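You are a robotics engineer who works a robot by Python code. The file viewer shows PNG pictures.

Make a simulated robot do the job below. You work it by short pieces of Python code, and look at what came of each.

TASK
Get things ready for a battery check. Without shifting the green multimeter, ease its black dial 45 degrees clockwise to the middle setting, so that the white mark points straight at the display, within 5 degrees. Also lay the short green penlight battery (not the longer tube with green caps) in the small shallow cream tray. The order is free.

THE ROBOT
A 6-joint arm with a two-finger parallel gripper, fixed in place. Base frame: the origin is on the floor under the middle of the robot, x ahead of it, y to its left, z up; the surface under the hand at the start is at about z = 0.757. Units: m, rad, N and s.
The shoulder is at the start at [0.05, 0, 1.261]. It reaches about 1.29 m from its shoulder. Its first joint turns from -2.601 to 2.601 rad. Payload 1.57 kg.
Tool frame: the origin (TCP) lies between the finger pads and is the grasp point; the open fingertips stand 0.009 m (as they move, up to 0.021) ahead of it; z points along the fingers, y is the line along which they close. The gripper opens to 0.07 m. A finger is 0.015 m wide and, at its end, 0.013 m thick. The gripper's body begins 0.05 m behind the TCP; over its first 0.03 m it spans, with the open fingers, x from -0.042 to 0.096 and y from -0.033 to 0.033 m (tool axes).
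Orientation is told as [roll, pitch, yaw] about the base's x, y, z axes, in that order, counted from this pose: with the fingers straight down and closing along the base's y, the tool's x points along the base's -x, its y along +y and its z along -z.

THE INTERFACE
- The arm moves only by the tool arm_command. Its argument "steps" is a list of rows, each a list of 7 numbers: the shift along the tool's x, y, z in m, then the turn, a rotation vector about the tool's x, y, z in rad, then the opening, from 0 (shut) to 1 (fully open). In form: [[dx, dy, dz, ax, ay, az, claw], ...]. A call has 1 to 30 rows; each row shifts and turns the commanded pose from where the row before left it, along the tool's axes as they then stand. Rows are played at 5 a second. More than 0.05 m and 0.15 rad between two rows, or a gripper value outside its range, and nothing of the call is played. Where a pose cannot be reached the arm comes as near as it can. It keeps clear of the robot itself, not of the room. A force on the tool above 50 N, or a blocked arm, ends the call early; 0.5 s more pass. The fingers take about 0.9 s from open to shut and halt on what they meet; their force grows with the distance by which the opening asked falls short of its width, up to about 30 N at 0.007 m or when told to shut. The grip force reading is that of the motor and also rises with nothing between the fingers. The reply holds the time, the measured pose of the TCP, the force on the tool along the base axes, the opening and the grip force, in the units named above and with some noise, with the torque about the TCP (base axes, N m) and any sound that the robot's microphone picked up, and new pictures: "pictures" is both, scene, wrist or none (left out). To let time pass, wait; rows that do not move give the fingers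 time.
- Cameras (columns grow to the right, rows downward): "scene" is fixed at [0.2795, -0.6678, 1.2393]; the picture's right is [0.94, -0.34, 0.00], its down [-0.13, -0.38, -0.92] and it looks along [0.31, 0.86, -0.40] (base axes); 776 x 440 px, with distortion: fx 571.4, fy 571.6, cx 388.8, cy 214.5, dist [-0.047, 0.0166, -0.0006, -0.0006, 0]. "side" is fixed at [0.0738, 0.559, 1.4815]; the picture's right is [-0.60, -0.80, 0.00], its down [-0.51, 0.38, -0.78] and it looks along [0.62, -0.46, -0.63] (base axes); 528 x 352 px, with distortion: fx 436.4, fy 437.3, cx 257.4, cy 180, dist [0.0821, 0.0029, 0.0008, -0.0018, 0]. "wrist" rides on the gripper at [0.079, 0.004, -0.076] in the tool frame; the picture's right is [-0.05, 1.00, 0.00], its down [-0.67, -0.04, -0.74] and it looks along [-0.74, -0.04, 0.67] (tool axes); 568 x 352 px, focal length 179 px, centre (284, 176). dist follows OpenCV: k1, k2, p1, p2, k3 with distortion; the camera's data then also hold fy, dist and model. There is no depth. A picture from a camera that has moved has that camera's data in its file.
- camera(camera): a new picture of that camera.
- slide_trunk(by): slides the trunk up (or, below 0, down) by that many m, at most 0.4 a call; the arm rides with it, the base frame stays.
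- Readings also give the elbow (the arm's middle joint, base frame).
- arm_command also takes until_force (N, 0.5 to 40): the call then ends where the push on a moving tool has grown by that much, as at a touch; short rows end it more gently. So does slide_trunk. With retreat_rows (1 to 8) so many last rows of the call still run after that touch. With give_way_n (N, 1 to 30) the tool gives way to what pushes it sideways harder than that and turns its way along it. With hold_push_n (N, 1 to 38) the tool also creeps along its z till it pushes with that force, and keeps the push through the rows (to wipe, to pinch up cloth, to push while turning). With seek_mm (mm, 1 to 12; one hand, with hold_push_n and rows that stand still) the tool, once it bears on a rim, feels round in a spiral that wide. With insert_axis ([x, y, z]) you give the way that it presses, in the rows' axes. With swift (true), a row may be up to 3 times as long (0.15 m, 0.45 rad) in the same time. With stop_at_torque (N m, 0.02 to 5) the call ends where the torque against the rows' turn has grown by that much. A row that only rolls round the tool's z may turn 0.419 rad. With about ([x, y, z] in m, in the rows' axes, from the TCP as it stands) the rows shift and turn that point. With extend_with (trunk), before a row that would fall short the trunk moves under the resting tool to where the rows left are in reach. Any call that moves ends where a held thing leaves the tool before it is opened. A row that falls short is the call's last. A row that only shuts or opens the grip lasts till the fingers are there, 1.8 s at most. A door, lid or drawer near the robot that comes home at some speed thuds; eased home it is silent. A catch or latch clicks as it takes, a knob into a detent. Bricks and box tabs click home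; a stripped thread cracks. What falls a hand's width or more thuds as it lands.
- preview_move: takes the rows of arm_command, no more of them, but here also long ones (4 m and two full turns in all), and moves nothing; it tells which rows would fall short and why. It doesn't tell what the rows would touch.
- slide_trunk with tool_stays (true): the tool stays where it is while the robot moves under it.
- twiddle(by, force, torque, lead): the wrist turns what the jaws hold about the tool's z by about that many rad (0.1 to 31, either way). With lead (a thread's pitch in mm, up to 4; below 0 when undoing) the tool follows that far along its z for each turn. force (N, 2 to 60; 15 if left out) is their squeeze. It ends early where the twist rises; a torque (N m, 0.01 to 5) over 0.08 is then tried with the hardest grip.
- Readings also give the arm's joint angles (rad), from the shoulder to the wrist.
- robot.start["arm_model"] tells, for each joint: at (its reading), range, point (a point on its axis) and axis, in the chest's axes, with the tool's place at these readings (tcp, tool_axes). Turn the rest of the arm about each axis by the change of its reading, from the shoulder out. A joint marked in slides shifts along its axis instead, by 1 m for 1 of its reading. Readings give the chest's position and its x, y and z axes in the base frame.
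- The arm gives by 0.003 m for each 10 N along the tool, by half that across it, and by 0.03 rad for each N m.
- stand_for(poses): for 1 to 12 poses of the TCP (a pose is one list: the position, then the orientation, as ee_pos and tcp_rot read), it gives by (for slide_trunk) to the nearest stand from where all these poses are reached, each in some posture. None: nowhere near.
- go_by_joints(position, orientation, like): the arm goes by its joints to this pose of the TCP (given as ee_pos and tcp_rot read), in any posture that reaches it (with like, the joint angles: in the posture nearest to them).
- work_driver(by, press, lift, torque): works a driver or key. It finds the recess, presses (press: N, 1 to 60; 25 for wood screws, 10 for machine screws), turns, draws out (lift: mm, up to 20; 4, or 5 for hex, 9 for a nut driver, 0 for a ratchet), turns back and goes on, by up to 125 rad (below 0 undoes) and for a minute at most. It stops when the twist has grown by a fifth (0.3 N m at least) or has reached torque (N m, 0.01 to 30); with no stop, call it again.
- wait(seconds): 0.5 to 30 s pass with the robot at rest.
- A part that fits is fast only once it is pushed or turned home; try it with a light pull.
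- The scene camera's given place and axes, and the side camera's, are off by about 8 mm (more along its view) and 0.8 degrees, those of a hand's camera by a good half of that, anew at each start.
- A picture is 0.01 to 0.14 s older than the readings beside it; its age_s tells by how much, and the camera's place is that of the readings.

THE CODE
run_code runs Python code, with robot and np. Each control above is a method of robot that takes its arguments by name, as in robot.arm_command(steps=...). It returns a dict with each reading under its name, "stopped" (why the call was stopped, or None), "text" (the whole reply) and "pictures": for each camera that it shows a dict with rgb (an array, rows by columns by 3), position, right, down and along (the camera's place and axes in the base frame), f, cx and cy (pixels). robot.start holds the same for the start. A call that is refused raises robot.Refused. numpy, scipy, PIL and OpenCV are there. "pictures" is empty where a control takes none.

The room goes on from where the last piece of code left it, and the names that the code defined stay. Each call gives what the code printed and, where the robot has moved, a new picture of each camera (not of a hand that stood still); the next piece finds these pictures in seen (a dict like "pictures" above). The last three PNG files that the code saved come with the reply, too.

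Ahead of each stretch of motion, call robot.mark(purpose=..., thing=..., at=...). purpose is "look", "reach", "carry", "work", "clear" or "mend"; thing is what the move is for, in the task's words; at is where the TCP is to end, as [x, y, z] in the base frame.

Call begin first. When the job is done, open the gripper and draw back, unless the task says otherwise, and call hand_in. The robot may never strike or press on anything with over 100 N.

Request:
begin()

```text
The code runs in /workdir/runs/start0.
clock: 0.0
ee_pos: [0.6779, 0.0493, 1.0739]
tcp_rot: [0.0, 0.001, 0.001]
wrist_force: [0.4, 0.1, -0.2]
ft_torque: [-0.04, -0.02, -0.02]
finger_gap: 0.0694
grip_force: 0.1
joint angles: [-0.079, 0.0, 0.087, 0.061, 0.0, -1.571, 0.079]
elbow: [0.5758, 0.0457, 1.2599]
trunk travel left (down, up): [-0.756, 0.214]
chest position: [-0.0001, 0.0005, 1.2621]
chest axes: [[1.0, 0.0, -0.0001], [0.0, 1.0, 0.0], [0.0001, 0.0, 1.0]]
at 0 s; pictures: scene, wrist, side
```

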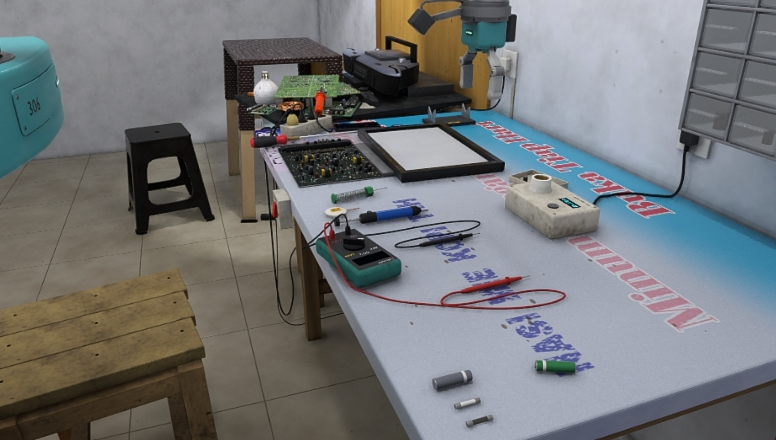

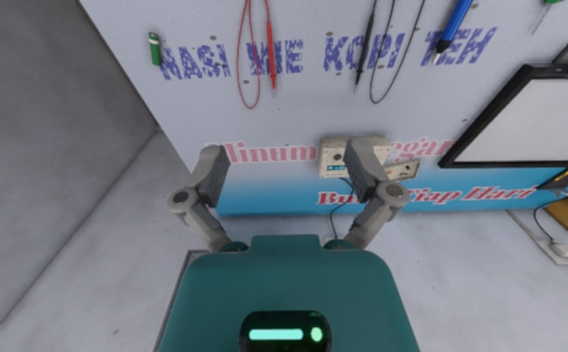

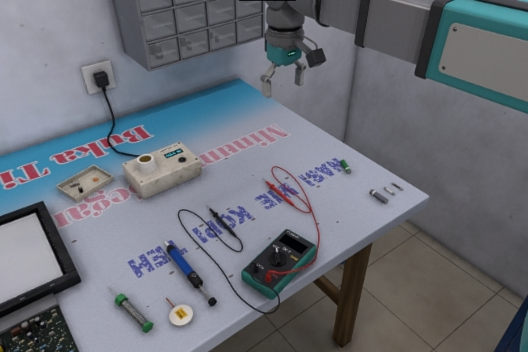

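```python
import cv2, json
from PIL import Image
print(robot.start.keys())
for k,v in robot.start.items():
    if k not in('pictures','text'): print(k,v)
P0=robot.start['pictures']
for n,p in P0.items():
    print(n,{k:(v if k!='rgb' else v.shape) for k,v in p.items()})
def crop(img,x0,y0,x1,y1,s,name=None):
    c=cv2.resize(img[y0:y1,x0:x1],None,fx=s,fy=s,interpolation=cv2.INTER_CUBIC)
    if name: Image.fromarray(c).save(name)
    return c
crop(P0['scene']['rgb'],300,190,430,300,8,'a.png')
crop(P0['side']['rgb'],225,210,335,310,8,'b.png')
crop(P0['side']['rgb'],40,130,220,220,6,'c.png')
```

```text
dict_keys(['stopped', 'text', 'clock', 'ee_pos', 'tcp_rot', 'wrist_force', 'ft_torque', 'finger_gap', 'grip_force', 'joint angles', 'elbow', 'trunk travel left (down, up)', 'chest position', 'chest axes', 'pictures', 'arm_model'])
stopped None
clock 0.0
ee_pos [0.6779, 0.0493, 1.0739]
tcp_rot [0.0, 0.001, 0.001]
wrist_force [0.4, 0.1, -0.2]
ft_torque [-0.04, -0.02, -0.02]
finger_gap 0.0694
grip_force 0.1
joint angles [-0.079, 0.0, 0.087, 0.061, 0.0, -1.571, 0.079]
elbow [0.5758, 0.0457, 1.2599]
trunk travel left (down, up) [-0.756, 0.214]
chest position [-0.0001, 0.0005, 1.2621]
chest axes [[1.0, 0.0, -0.0001], [0.0, 1.0, 0.0], [0.0001, 0.0, 1.0]]
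arm_model {'at': [-0.07871, 0.00017, 0.08744, 0.06178, 0.0, -1.5708, 0.07854], 'range': [[-2.56563, 2.56563], [0.0, 0.0], [0.0, 0.31416], [0.0, 0.31416], [-2.86234, 2.86234], [-2.00713, 2.00713], [-3.00197, 3.00197]], 'point': [[0.0499, 0.0, -0.1098], [0.0499, 0.0, 0.0002], [0.496, 0.0351, 0.0002], [0.5775, 0.0415, 0.0002], [0.5775, 0.0415, 0.0002], [0.6772, 0.0494, 0.0002], [0.6772, 0.0494, -0.0648]], 'axis': [[0.0001, 0.0, -1.0], [0.0, 0.0, 0.0], [0.9969, 0.0786, 0.0001], [0.9969, 0.0786, 0.0001], [0.9969, 0.0786, 0.0001], [0.0786, -0.9969, 0.0], [0.0002, 0.0, -1.0]], 'slides': [False, False, True, True, False, False, False], 'tcp': [0.6773, 0.0494, -0.1859], 'tool_axes': [[-1.0, -0.0001, -0.0002], [-0.0001, 1.0, 0.0], [0.0002, 0.0, -1.0]]}
scene {'position': array([ 0.2795, -0.6678,  1.2393]), 'right': array([ 0.9419, -0.336 ,  0.    ]), 'down': array([-0.1343, -0.3766, -0.9166]), 'along': array([ 0.3079,  0.8633, -0.3998]), 'f': 571.4, 'cx': 388.8, 'cy': 214.5, 'fy': 571.6, 'dist': array([-0.047 ,  0.0166, -0.0006, -0.0006,  0.    ]), 'model': 'radial', 'age_s': 0.089, 'rgb': (440, 776, 3)}
wrist {'position': array([0.5978, 0.0536, 1.1516]), 'right': array([ 0.0534,  0.9986, -0.0016]), 'down': array([ 0.6659, -0.0343,  0.7453]), 'along': array([ 0.7441, -0.0409, -0.6667]), 'f': 178.7, 'cx': 284.0, 'cy': 176.0, 'age_s': 0.071, 'rgb': (352, 568, 3)}
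side {'position': array([0.0738, 0.559 , 1.4815]), 'right': array([-0.5967, -0.8025,  0.    ]), 'down': array([-0.506 ,  0.3762, -0.7762]), 'along': array([ 0.6229, -0.4631, -0.6305]), 'f': 436.4, 'cx': 257.4, 'cy': 180.0, 'fy': 437.3, 'dist': array([ 0.0821,  0.0029,  0.0008, -0.0018,  0.    ]), 'model': 'radial', 'age_s': 0.075, 'rgb': (352, 528, 3)}
at 0 s; pictures: a.png, b.png, c.png
```

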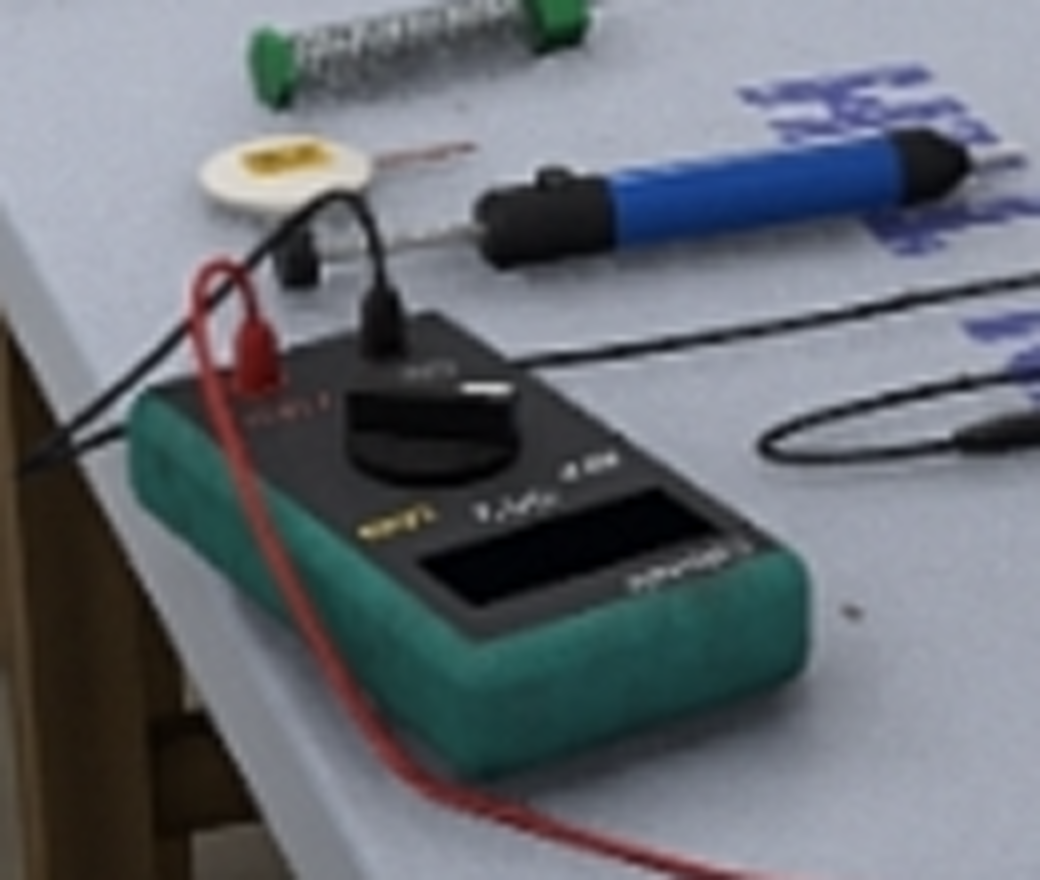

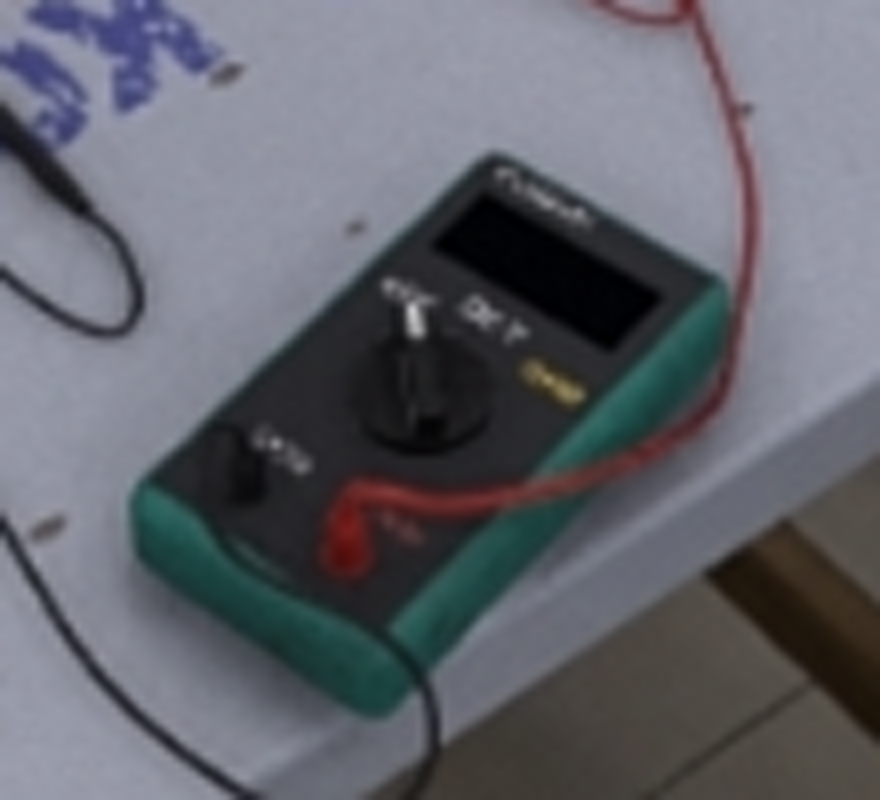

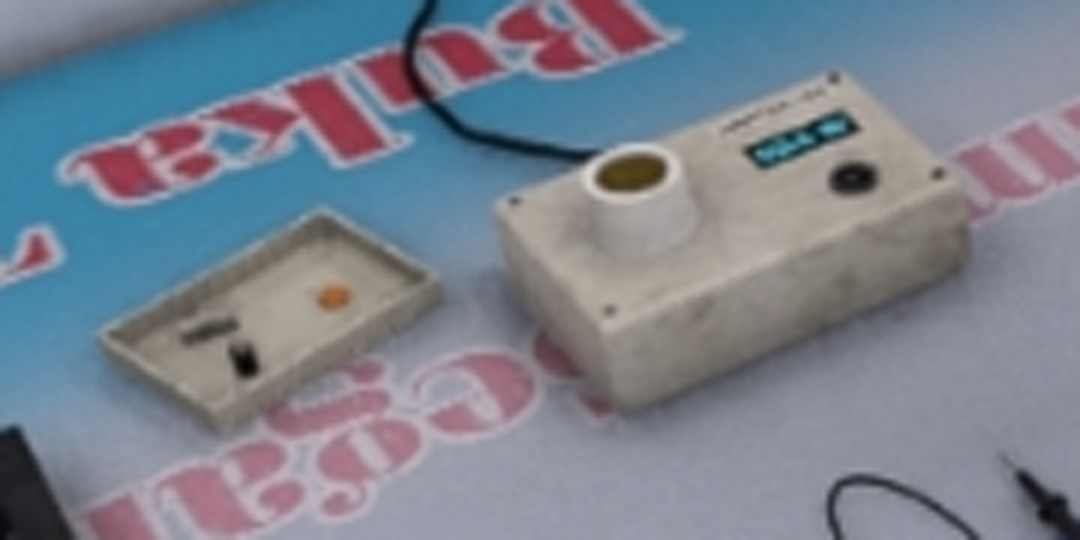

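```python
from scipy.spatial.transform import Rotation as Rot
def KD(p):
    K=np.array([[p['f'],0,p['cx']],[0,p.get('fy',p['f']),p['cy']],[0,0,1.]])
    return K,np.array(p.get('dist',np.zeros(5)),float)
def Rc(p): return np.array([p['right'],p['down'],p['along']]).T
def ray(p,uv):
    K,D=KD(p)
    n=cv2.undistortPoints(np.array([[uv]],float),K,D)[0,0]
    d=Rc(p)@np.array([n[0],n[1],1.]); return np.array(p['position']),d/np.linalg.norm(d)
def onz(p,uv,z):
    o,d=ray(p,uv); return o+d*(z-o[2])/d[2]
def proj(p,X):
    K,D=KD(p); X=np.atleast_2d(X).astype(float)
    Xc=(X-np.array(p['position']))@Rc(p)
    return cv2.projectPoints(Xc,np.zeros(3),np.zeros(3),K,D)[0][:,0]
def tri(obs):
    A=np.zeros((3,3));b=np.zeros(3);rs=[]
    for p,uv in obs:
        o,d=ray(p,uv);M=np.eye(3)-np.outer(d,d);A+=M;b+=M@o;rs.append((o,M))
    X=np.linalg.solve(A,b)
    return X,[round(float(np.linalg.norm(M@(X-o))),4) for o,M in rs]
np.set_printoptions(precision=4,suppress=True)
# average several frames for less grain
fr={n:[P0[n]['rgb'].astype(float)] for n in P0}
for i in range(6):
    for n in fr:
        r=robot.camera(camera=n); fr[n].append(r['pictures'][n]['rgb'].astype(float))
A0={n:np.mean(fr[n],0).astype(np.uint8) for n in fr}
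crop(A0['scene'],420,340,610,440,6,'a.png')
crop(A0['side'],320,140,420,220,10,'b.png')
crop(A0['wrist'],120,0,568,230,3,'c.png')
```

```text
at 0 s; pictures: a.png, b.png, c.png
```

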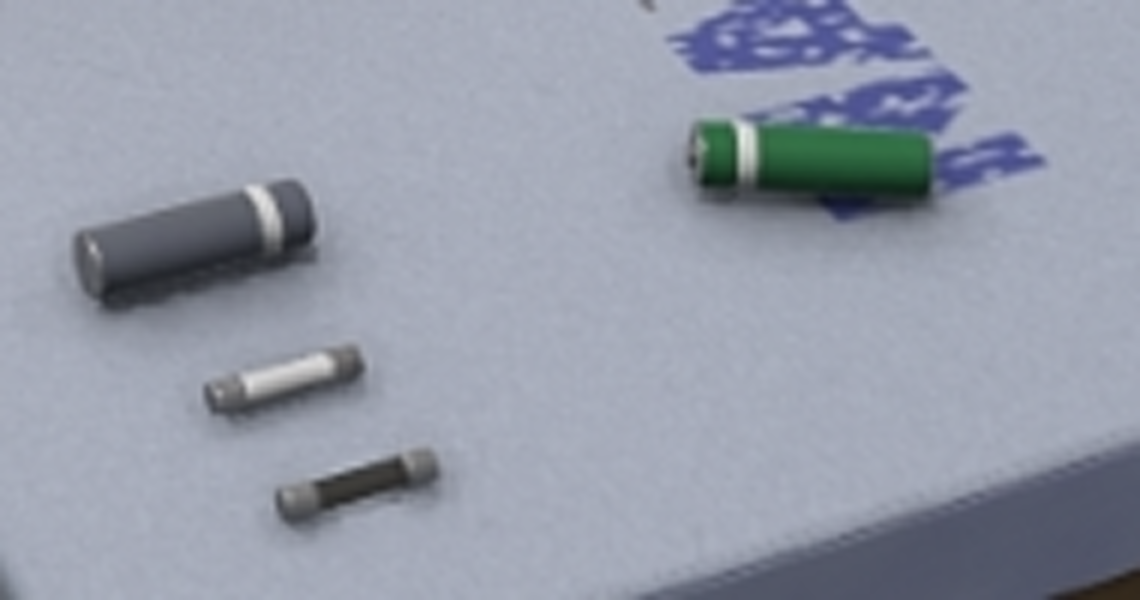

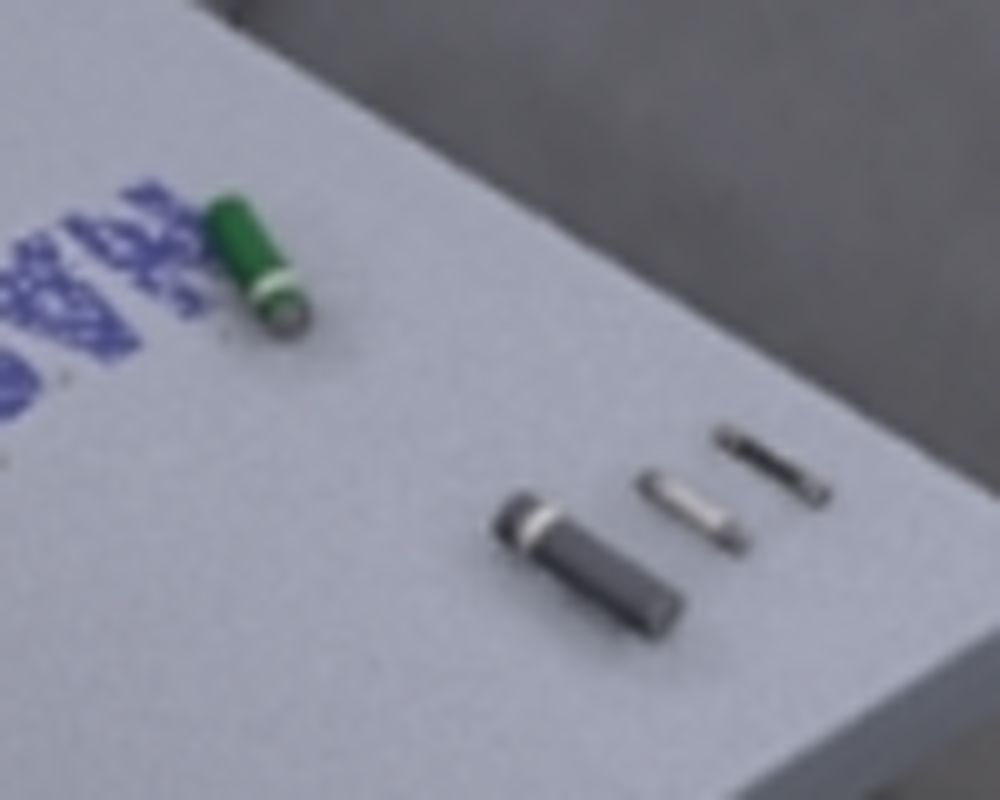

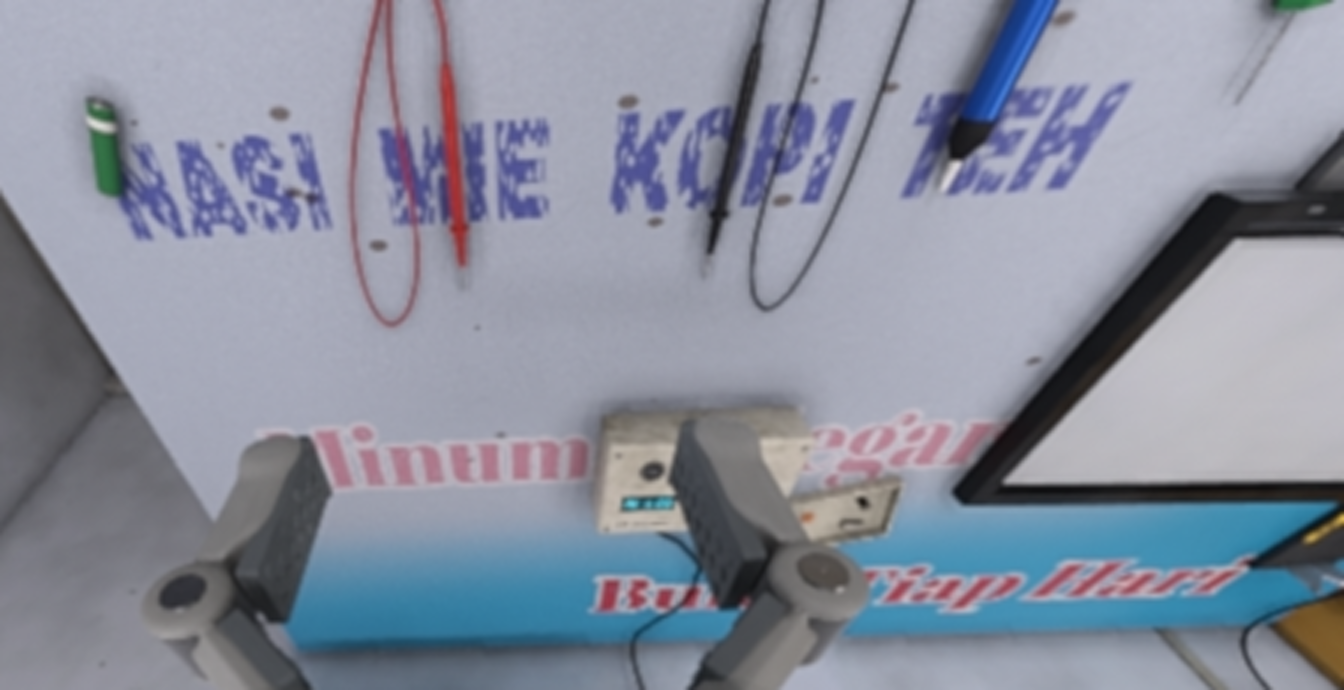

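```python
def ortho(p,img,z,x0,x1,y0,y1,res):
    # picture up = +x, picture left = +y
    xs=np.arange(x1,x0,-res); ys=np.arange(y1,y0,-res)
    X,Y=np.meshgrid(xs,ys,indexing='ij')
    Pw=np.stack([X.ravel(),Y.ravel(),np.full(X.size,z)],1)
    K,D=KD(p); Xc=(Pw-np.array(p['position']))@Rc(p)
    x=Xc[:,0]/Xc[:,2];y=Xc[:,1]/Xc[:,2];r2=x*x+y*y
    k=1+D[0]*r2+D[1]*r2**2+D[4]*r2**3
    xd=x*k+2*D[2]*x*y+D[3]*(r2+2*x*x); yd=y*k+D[2]*(r2+2*y*y)+2*D[3]*x*y
    u=K[0,0]*xd+K[0,2];v=K[1,1]*yd+K[1,2]
    u[Xc[:,2]<=0]=-10
    return cv2.remap(img,u.reshape(X.shape).astype(np.float32),v.reshape(X.shape).astype(np.float32),cv2.INTER_CUBIC)
for n,f in zip(['scene','side','wrist'],'abc'):
    Image.fromarray(ortho(P0[n],A0[n],0.757,0.35,1.15,-0.4,0.6,0.001)).save(f+'.png')
def cp(x0,y0,s,X,Y): return (x0+(X+.5)/s-.5,y0+(Y+.5)/s-.5)
print(tri([(P0['scene'],cp(420,340,6,697,157)),(P0['side'],cp(320,140,10,290,315)),(P0['wrist'],cp(120,0,3,98,103))]))
print(tri([(P0['scene'],cp(300,190,8,488,388)),(P0['side'],cp(225,210,8,415,318))]))
```

```text
(array([ 0.6549, -0.1745,  0.7723]), [0.0022, 0.0048, 0.0043])
(array([0.5291, 0.1715, 0.8153]), [0.0015, 0.0015])
at 0 s; pictures: a.png, b.png, c.png
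```

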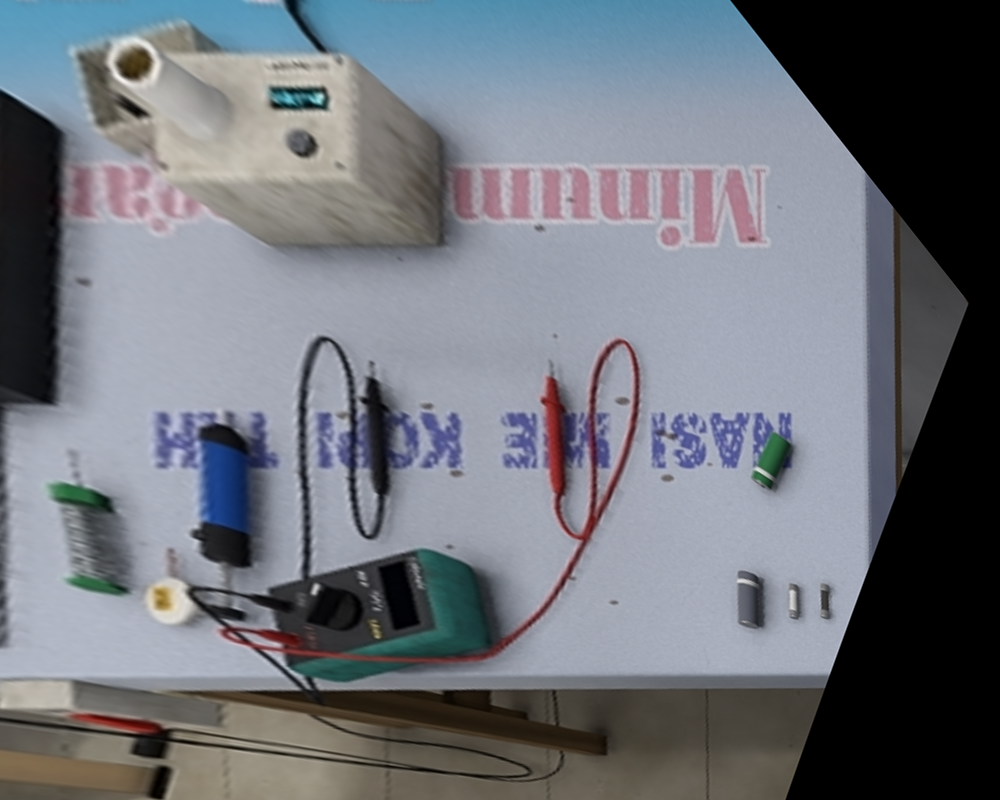

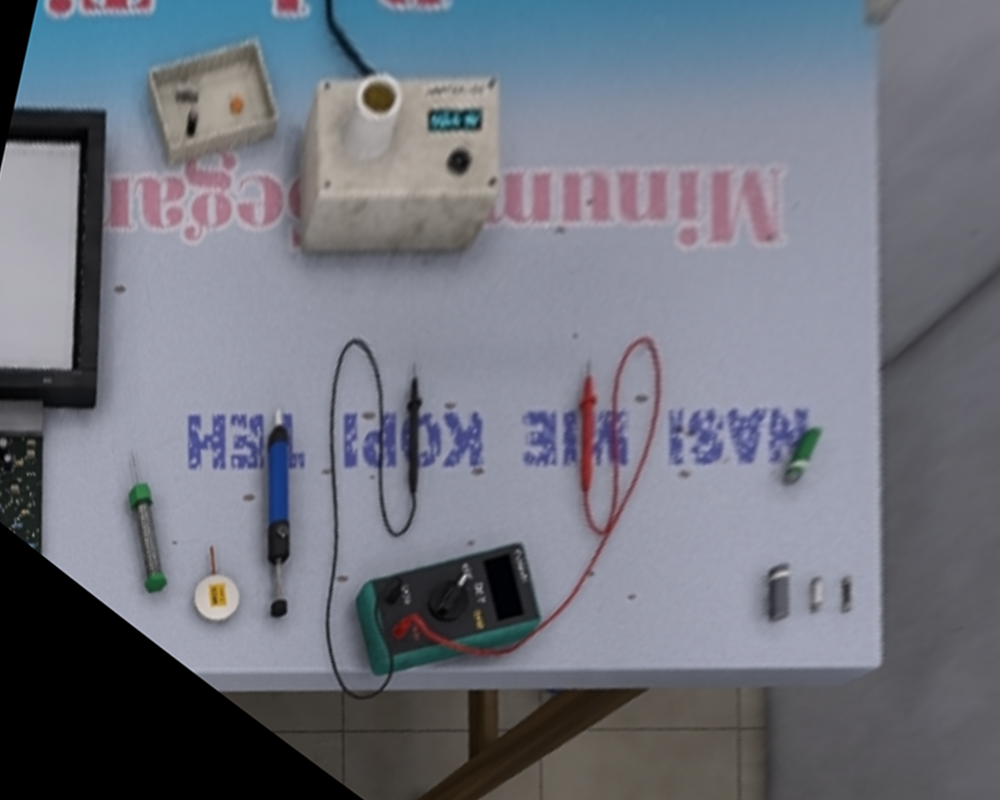

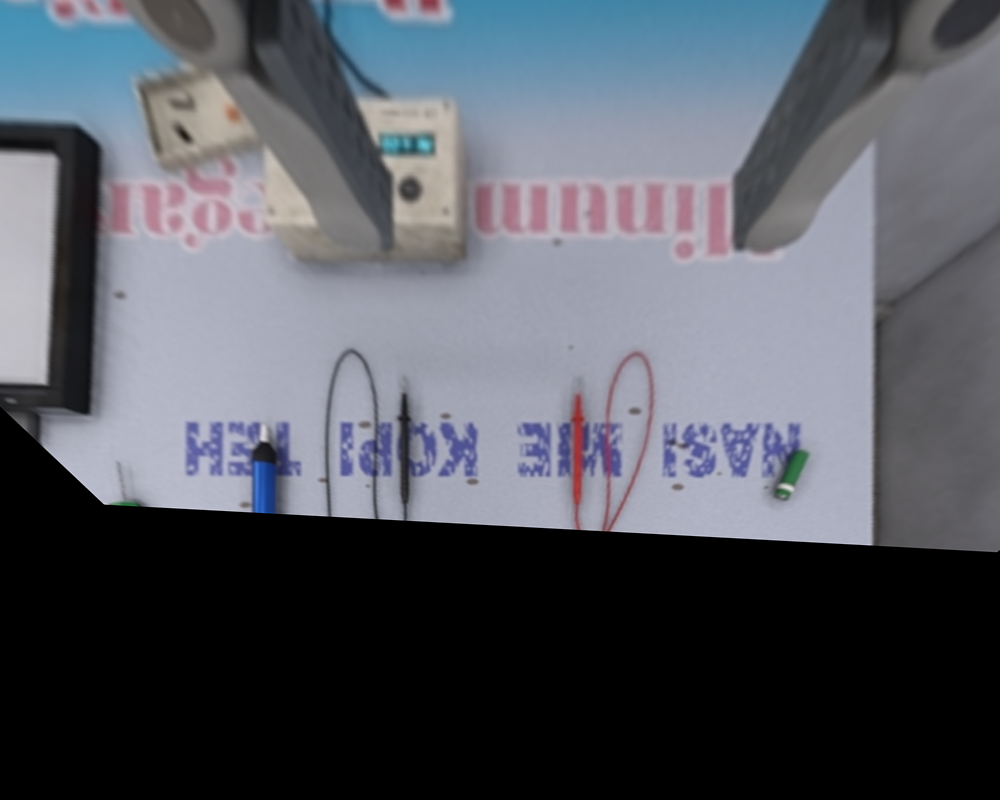

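```python
from scipy.optimize import least_squares
def o2w(c,r,z=0.757): return np.array([1.15-r*0.001,0.6-c*0.001,z])
raw=[((83,282),(120,289),(120,295)),((539,228),(560,230),(557,242)),((555,336),(575,335),(571,347)),((622,401),(642,398),(635,411)),
((427,406),(450,405),(445,416)),((457,473),(478,471),(472,482)),((667,478),(684,474),(678,487)),((613,602),(631,596),None),((450,547),(470,542),None),
((671,237),(688,237),(685,248)),((170,440),(205,442),(202,449)),((520,440),(541,438),(535,450)),((700,440),(718,437),(711,450)),((735,205),(754,206),None),((520,197),(541,199),(536,210)),
((110,195),(145,203),(145,209)),((442,440),(465,439),(460,450))]
names=['scene','side','wrist']
OR={n:ortho(P0[n],A0[n],0.757,0.35,1.15,-0.4,0.6,0.001) for n in names}
def g(im): 
    a=cv2.cvtColor(im,cv2.COLOR_RGB2GRAY).astype(np.float32); return cv2.GaussianBlur(a,(0,0),1.5)
G={n:g(OR[n]) for n in names}
def match(a,pa,b,pb,h=12,s=5):
    t=a[pa[1]-h:pa[1]+h+1,pa[0]-h:pa[0]+h+1]; w=b[pb[1]-h-s:pb[1]+h+s+1,pb[0]-h-s:pb[0]+h+s+1]
    m=cv2.matchTemplate(w,t,cv2.TM_CCOEFF_NORMED); _,mx,_,l=cv2.minMaxLoc(m)
    dx=dy=0
    if 0<l[0]<2*s: dx=.5*(m[l[1],l[0]-1]-m[l[1],l[0]+1])/(m[l[1],l[0]-1]-2*mx+m[l[1],l[0]+1])
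    if 0<l[1]<2*s: dy=.5*(m[l[1]-1,l[0]]-m[l[1]+1,l[0]])/(m[l[1]-1,l[0]]-2*mx+m[l[1]+1,l[0]])
    return (pb[0]+l[0]-s+dx,pb[1]+l[1]-s+dy),mx
TP=[]
for k,(a,b,c) in enumerate(raw):
    h=8 if k<9 else 16
    d={'side':proj(P0['side'],o2w(*b))[0]}
    for n,q in (('scene',a),('wrist',c)):
        if q is None: continue
        pq,mx=match(G['side'],b,G[n],q,h)
        print(k,n,np.round(np.array(pq)-q,1),round(mx,2),end=' | ')
        if mx>0.6: d[n]=proj(P0[n],o2w(*pq))[0]
    print()
    TP.append(d)
crop(A0['scene'],400,0,540,120,8,'a.png')
crop(A0['side'],230,0,350,110,8,'b.png')
crop(A0['wrist'],150,120,420,270,4,'c.png')
print(robot.preview_move(steps=[[0,-0.23,0.2,0,0,0.4,0.6]])['text'])
print(robot.stand_for(poses=[[0.67,-0.18,0.765,0,0,-0.4]])['text'])
print(robot.stand_for(poses=[[1.04,0.39,0.775,0,0,0.3]])['text'])
print(robot.stand_for(poses=[[0.52,0.16,0.81,0,0,-0.3]])['text'])
```

```text
0 scene [ 1.7 -0.2] 0.95 | 0 wrist [ 0.2 -0.1] 0.98 | 
1 scene [ 0.2 -0.2] 0.98 | 1 wrist [-0.2  0.2] 0.98 | 
2 scene [-0.2 -0.7] 0.96 | 2 wrist [-0.3 -0.1] 0.98 | 
3 scene [ 0.9 -0.7] 0.98 | 3 wrist [ 0.8 -0.7] 0.98 | 
4 scene [ 0.5 -0.5] 0.95 | 4 wrist [ 0.7 -0.8] 0.99 | 
5 scene [-0.6 -0.1] 0.97 | 5 wrist [ 0.7 -0.8] 0.99 | 
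6 scene [ 0. -0.] 0.98 | 6 wrist [-0.7 -0.1] 0.99 | 
7 scene [ 0.4 -0.5] 0.96 | 
8 scene [-0.3 -2. ] 0.88 | 
9 scene [-1.  -0.3] 0.96 | 9 wrist [-1.   2.4] 0.99 | 
10 scene [4.4 0.9] 0.95 | 10 wrist [ 0.8 -0.2] 0.99 | 
11 scene [1.1 0. ] 0.97 | 11 wrist [ 0.6 -0.8] 0.98 | 
12 scene [1.1 0.7] 0.97 | 12 wrist [0.3 0.3] 0.98 | 
13 scene [ 2.  -0.1] 0.97 | 
14 scene [-0.2 -1.6] 0.99 | 14 wrist [ 2.6 -1.7] 0.99 | 
15 scene [-0.1 -3.2] 0.9 | 15 wrist [1.2 0.4] 0.96 | 
16 scene [1.2 0.1] 0.96 | 16 wrist [ 0.2 -1. ] 0.98 | 
would fall short: row 1 (row 1: the arm can't take that pose from this posture; short by 0.304 m and 0.401 rad; the last pose is in reach with the trunk moved by -0.2 m; with extend_with the robot looks for a place from which the rows are in reach)
by: None
by: None
by: None
at 0 s; pictures: scene, wrist, side, a.png, b.png, c.png
```

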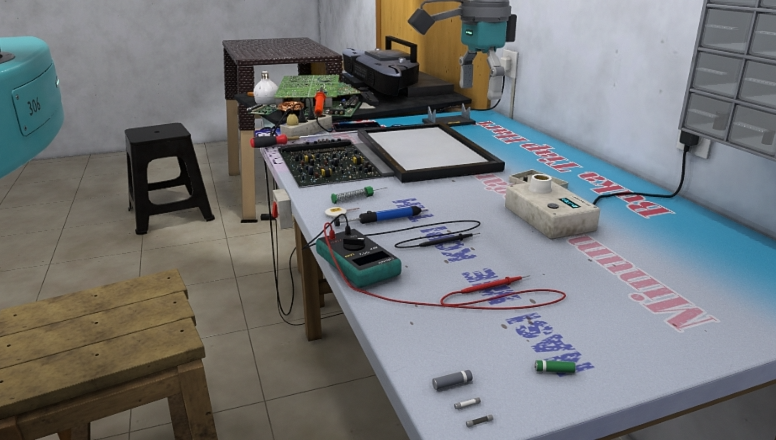

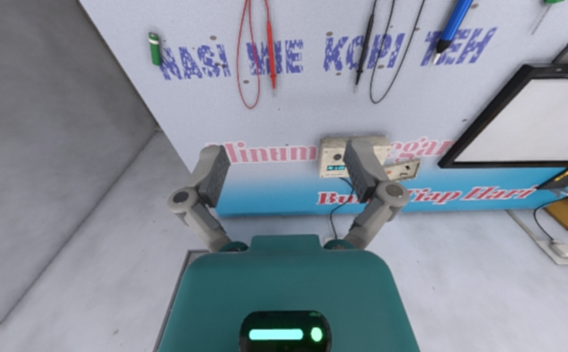

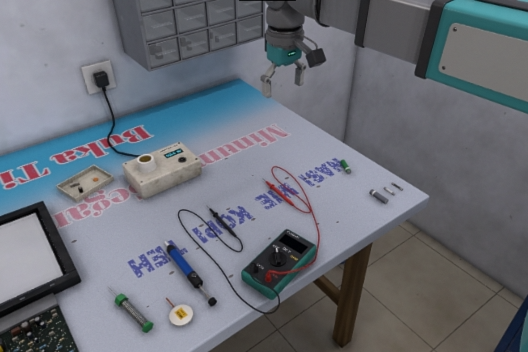

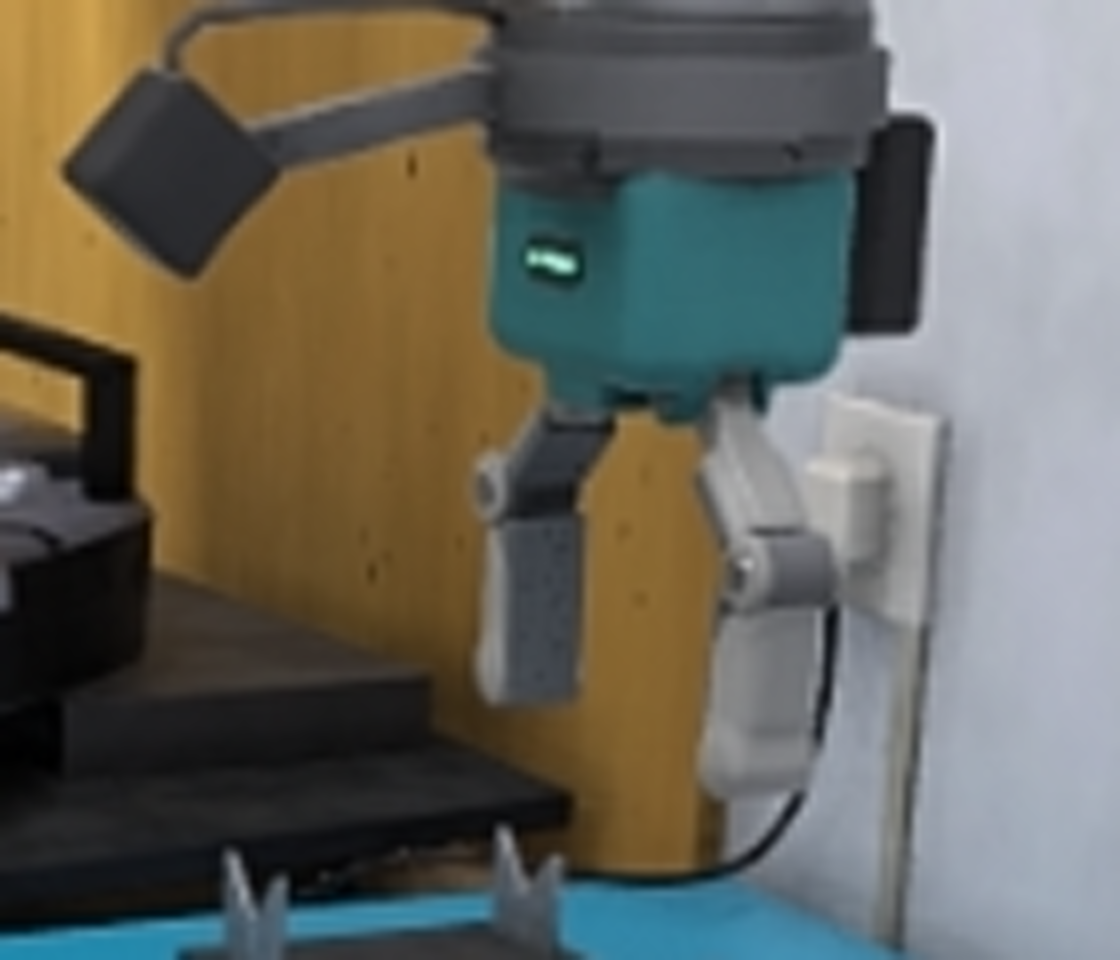

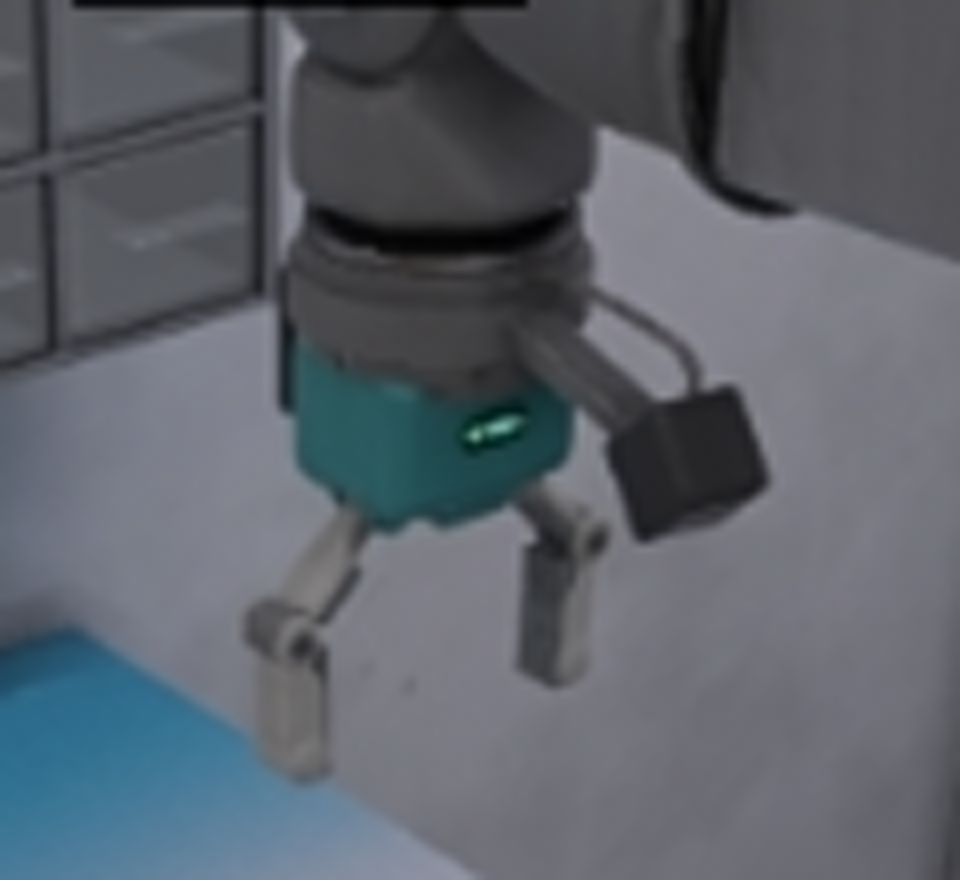

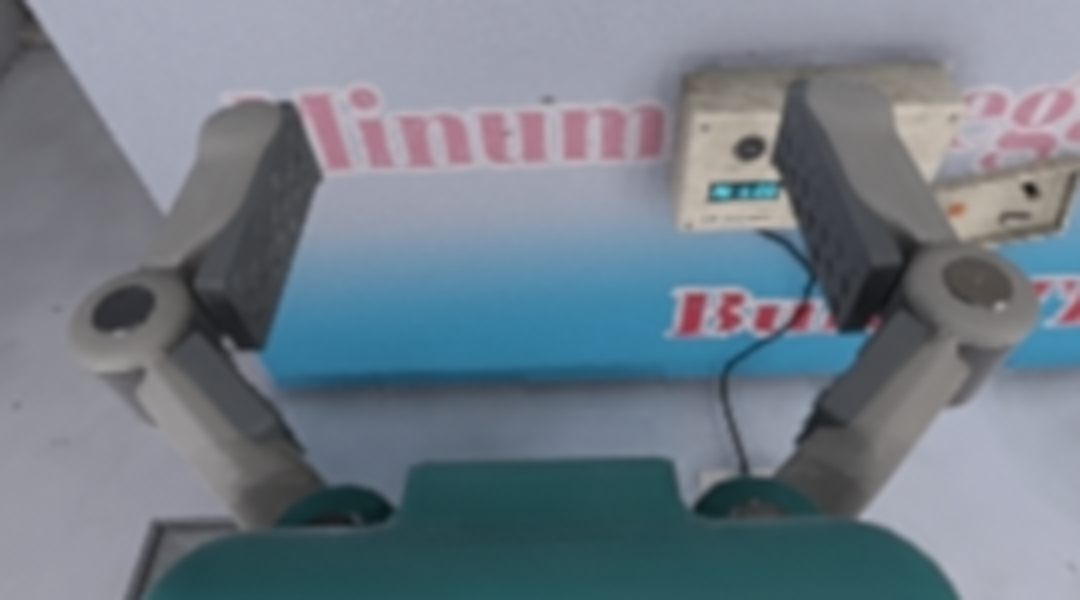

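```python
R0=np.diag([-1.,1,-1])
def Rtool(rpy): return Rot.from_euler('xyz',rpy).as_matrix()@R0
def pose(r): return np.array(r['ee_pos'],float),Rtool(r['tcp_rot'])
def adj(p,d):
    q=dict(p); R=Rc(p); q['position']=np.array(p['position'])+R@d[:3]
    R2=R@Rot.from_rotvec(d[3:]).as_matrix(); q['right'],q['down'],q['along']=R2.T; return q
t0,Rt0=pose(robot.start)
print((np.array(P0['wrist']['position'])-t0)@Rt0, Rt0.T@Rc(P0['wrist']))
sc=lambda X,Y:cp(400,0,8,X,Y); sd=lambda X,Y:cp(230,0,8,X,Y); wr=lambda X,Y:cp(150,120,4,X,Y)
def toolobs(gp):
    px,py,pz,lx,lz,tz,hw=gp; gy=0.0349
    return [('wrist',(hw,-gy,tz),wr(291,102)),('wrist',(-hw,-gy,tz),wr(322,177)),('wrist',(hw,gy,tz),wr(800,82)),('wrist',(-hw,gy,tz),wr(772,158)),
     ('scene',(hw,gy,tz),sc(507,706)),('scene',(-hw,gy,tz),sc(578,700)),('side',(hw,-gy,tz),sd(553,687)),('side',(-hw,-gy,tz),sd(519,668)),
     ('scene',(px,py,pz),sc(487,487)),('scene',(px,-py,pz),sc(742,573)),('side',(px,py,pz),sd(300,645)),('side',(px,-py,pz),sd(595,540)),
     ('wrist',(px,-py,pz),wr(122,308)),('wrist',(px,py,pz),wr(980,280)),
     ('scene',(lx,0,lz),sc(552,260)),('side',(lx,0,lz),sd(495,428)),('wrist',(lx,0,lz),(286.5,333.5))]
def res0(x):
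    d={n:x[6*i:6*i+6] for i,n in enumerate(names)}; C={n:adj(P0[n],d[n]) for n in names}
    zt=x[18]; gp=x[19:26]; pts=x[26:].reshape(-1,2); r=[]
    for n in names:
        k=0.55 if n=='wrist' else 1
        r+=list(d[n][:3]/(np.array([.004,.004,.008])*k))+list(d[n][3:]/(0.01*k))
    r+=[(zt-0.757)/0.002,(gp[5]-0.009)/0.001,(gp[6]-0.0075)/0.0007]
    for q,o in zip(pts,TP):
        for n,uv in o.items(): r+=list((proj(C[n],[q[0],q[1],zt])[0]-uv)/0.3)
    for n,X,uv in toolobs(gp): r+=list((proj(C[n],t0+Rt0@np.array(X))[0]-uv)/0.7)
    return np.array(r)
x0=np.r_[np.zeros(18),0.757,[0.009,0.043,-0.026,0.022,-0.07,0.009,0.0075],np.ravel([onz(P0['side'],o['side'],0.757)[:2] for o in TP])]
s=least_squares(res0,x0,loss='soft_l1',x_scale=0.01); X0=s.x
print(s.cost,X0[:18].reshape(3,6),X0[18:26]); print(s.fun[-34:].round(1))
C0={n:adj(P0[n],X0[6*i:6*i+6]) for i,n in enumerate(names)}
for n,f in zip(names,'abc'):
    Image.fromarray(ortho(C0[n],A0[n],X0[18],0.35,1.15,-0.4,0.6,0.001)).save(f+'.png')
for dz in (0.01,0.03,0.05,0.1,-0.03):
    print(dz,robot.preview_move(steps=[[0,0,dz,0,0,0,1]])['text'])
print(robot.preview_move(steps=[[0,-0.23,0,0,0,0.4,1]])['text'])
print(robot.preview_move(steps=[[-0.36,0.34,0,0,0,0.4,1]])['text'])
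print(robot.preview_move(steps=[[0.16,0.11,0,0,0,0.4,1]])['text'])
```

```text
[ 0.0802  0.0044 -0.0776] [[-0.0544 -0.6651 -0.7447]
 [ 0.9985 -0.035  -0.0416]
 [ 0.0015 -0.746   0.666 ]]
16.10699109951904 [[ 0.0046  0.0002  0.0186 -0.0083  0.0049  0.0025]
 [-0.0002  0.0023  0.0116 -0.002  -0.0032  0.0074]
 [-0.0019  0.003   0.012   0.0006  0.0105  0.0018]] [ 0.7565  0.0079  0.0456 -0.0268  0.0208 -0.0715  0.0088  0.0073]
[ 1.3 -0.   0.3 -0.3 -2.5 -0.5  0.1  0.2 -0.1 -1.2  0.1 -1.   0.1  0.
 -0.7 -0.4 -0.1  0.4 -0.4  0.4  0.2  0.3  0.2  0.2  0.5  0.4  0.5  0.
  0.2  0.1  0.   0.  -0.7  0. ]
0.01 would fall short: row 1 (row 1: the arm can't take that pose from this posture; short by 0.01 m and 0.0 rad; no clear posture reaches the last pose from here; with extend_with the robot looks for a place from which the rows are in reach)
0.03 would fall short: row 1 (row 1: the arm can't take that pose from this posture; short by 0.029 m and 0.0 rad; no clear posture reaches the last pose from here; with extend_with the robot looks for a place from which the rows are in reach)
0.05 would fall short: row 1 (row 1: the arm can't take that pose from this posture; short by 0.049 m and 0.0 rad; the last pose is in reach with the trunk moved by -0.05 m; with extend_with the robot looks for a place from which the rows are in reach)
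0.1 would fall short: row 1 (row 1: the arm can't take that pose from this posture; short by 0.099 m and 0.0 rad; the last pose is in reach with the trunk moved by -0.1 m; with extend_with the robot looks for a place from which the rows are in reach)
-0.03 would fall short: row 1 (row 1: the arm can't take that pose from this posture; short by 0.031 m and 0.0 rad; no clear posture reaches the last pose from here; with extend_with the robot looks for a place from which the rows are in reach)
every row is in reach
every row is in reach
every row is in reach
at 0 s; pictures: scene, wrist, side, a.png, b.png, c.png
```

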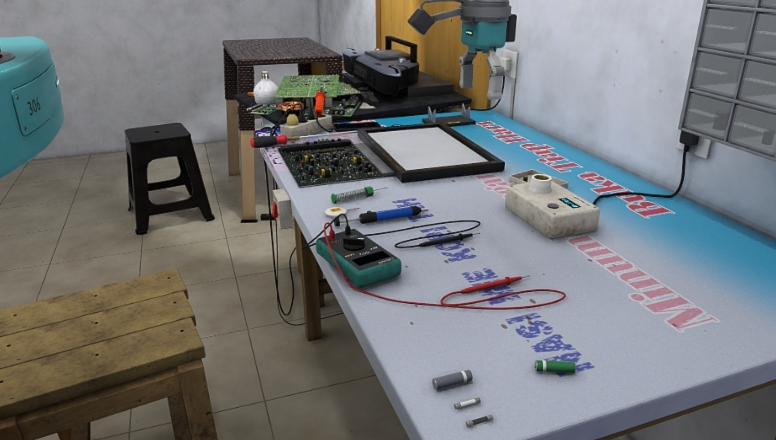

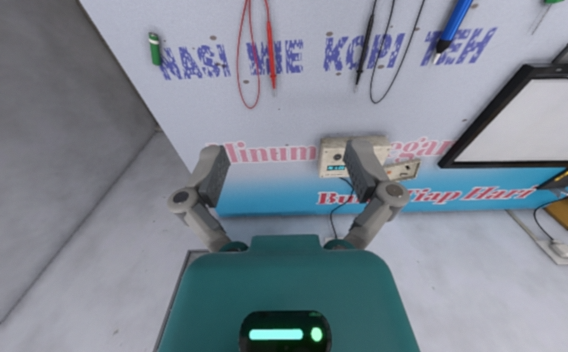

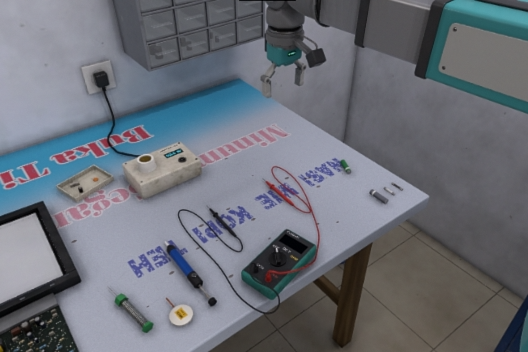

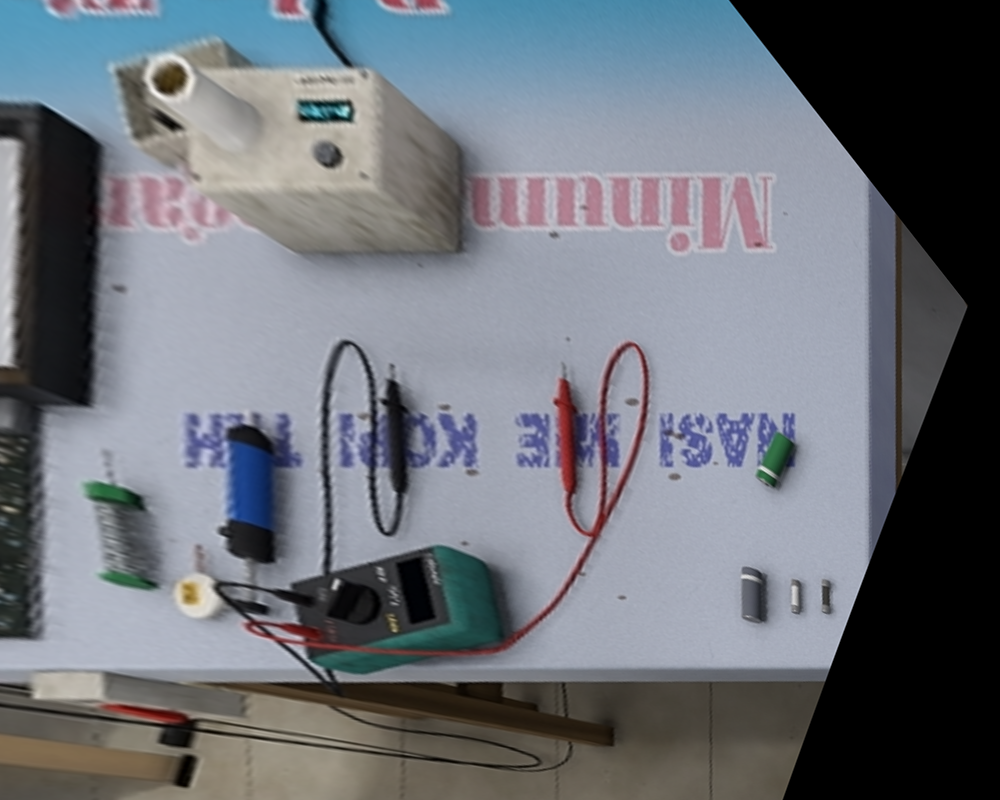

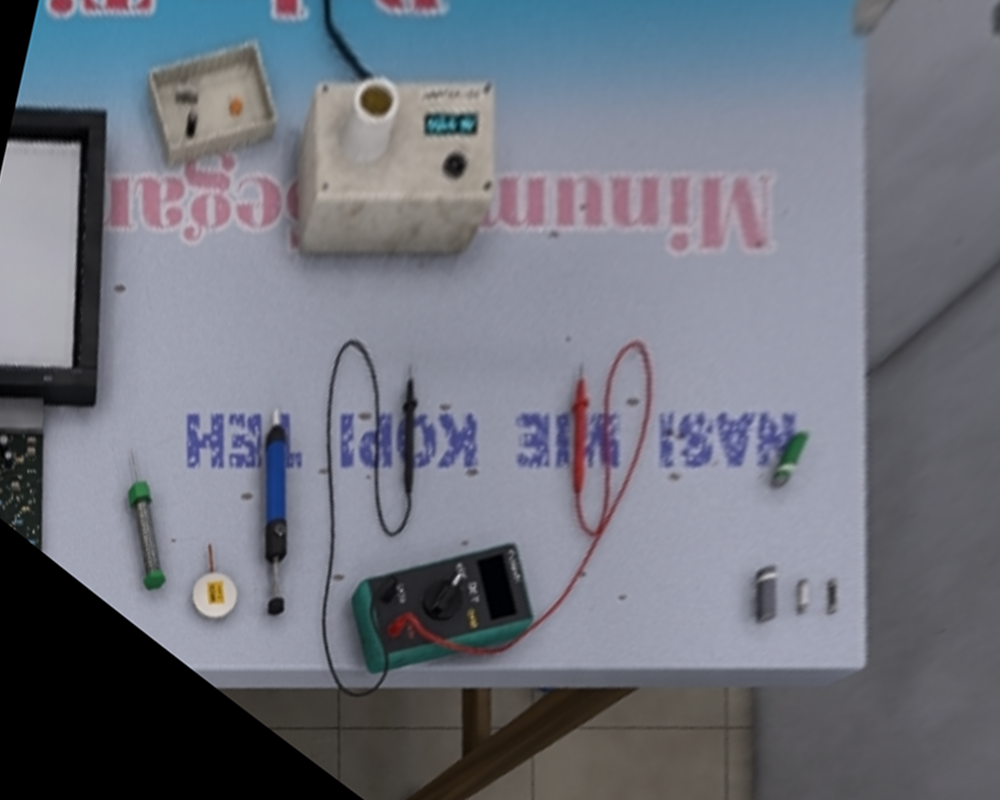

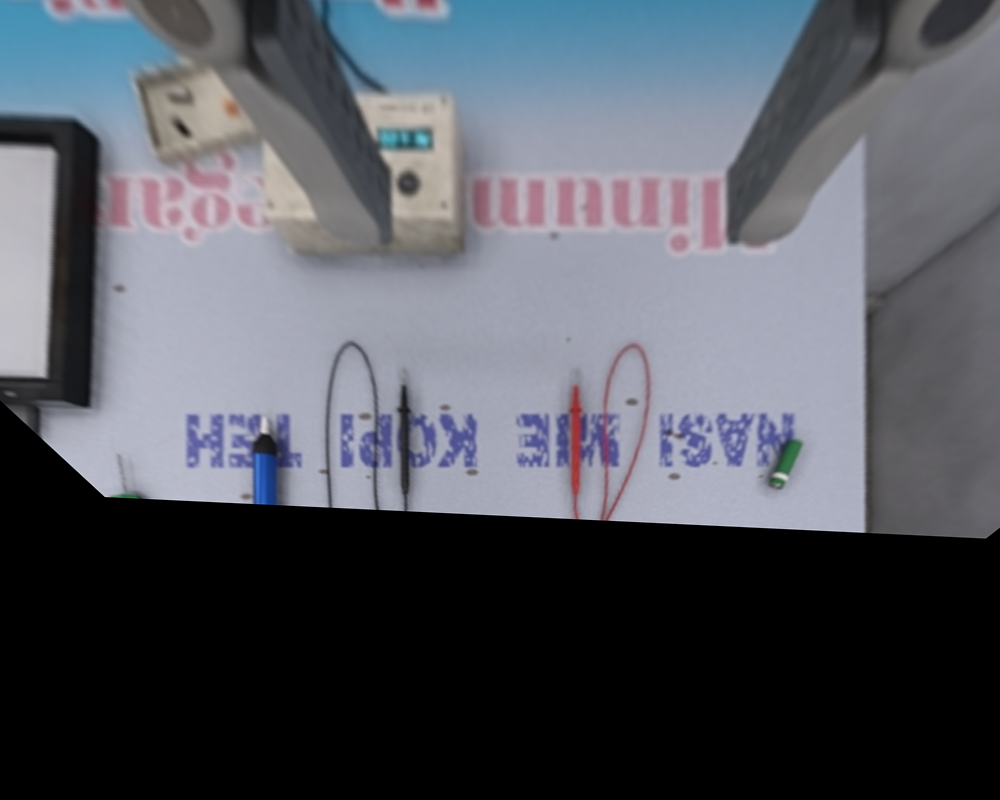

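```python
def grid(im,x1,y1,res,step=0.01):
    im=im.copy(); H,W=im.shape[:2]
    for k in range(int(np.floor(x1/step)),int(np.ceil((x1-H*res)/step))-1,-1):
        r=int(round((x1-k*step)/res)); cv2.line(im,(0,r),(8,r),(255,255,0),1)
        if k%2==0: cv2.putText(im,'%.2f'%(k*step),(10,r+4),0,0.35,(255,255,0),1)
    for k in range(int(np.floor(y1/step)),int(np.ceil((y1-W*res)/step))-1,-1):
        c=int(round((y1-k*step)/res)); cv2.line(im,(c,0),(c,8),(255,255,0),1)
        if k%2==0: cv2.putText(im,'%.2f'%(k*step),(c-14,20),0,0.35,(255,255,0),1)
    return im
def top(lst,z,cx,cy,h,res,name,gam=1):
    ims=[]
    for p,img in lst:
        o=ortho(p,img,z,cx-h,cx+h,cy-h,cy+h,res)
        o=(255*(o/255.)**gam).astype(np.uint8)
        ims.append(grid(o,cx+h,cy+h,res))
    Image.fromarray(np.hstack(ims)).save(name)
L0=[(C0[n],A0[n]) for n in names]
top(L0,0.764,0.685,-0.18,0.05,0.0002,'a.png')
top(L0,0.772,1.04,0.39,0.08,0.00032,'b.png')
top(L0[:2],0.81,0.525,0.17,0.09,0.00025,'c.png',0.6)
print(tri([(C0['scene'],cp(420,340,6,697,157)),(C0['side'],cp(320,140,10,290,315)),(C0['wrist'],cp(120,0,3,98,103))]))
print('mark',tri([(C0['scene'],cp(300,190,8,488,388)),(C0['side'],cp(225,210,8,415,318))]))
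for i in range(3):
    r=robot.camera(camera='wrist'); print({k:v for k,v in r.items() if k not in('pictures',)}, r['pictures']['wrist']['position'])
```

```text
(array([ 0.6631, -0.1723,  0.7636]), [0.0009, 0.001, 0.0003])
mark (array([0.5381, 0.1709, 0.805 ]), [0.0001, 0.0001])
{'stopped': None, 'text': 'taken', 'taken': ''} [0.5978 0.0536 1.1516]
{'stopped': None, 'text': 'taken', 'taken': ''} [0.5978 0.0536 1.1516]
{'stopped': None, 'text': 'taken', 'taken': ''} [0.5978 0.0536 1.1516]
at 0 s; pictures: a.png, b.png, c.png
```

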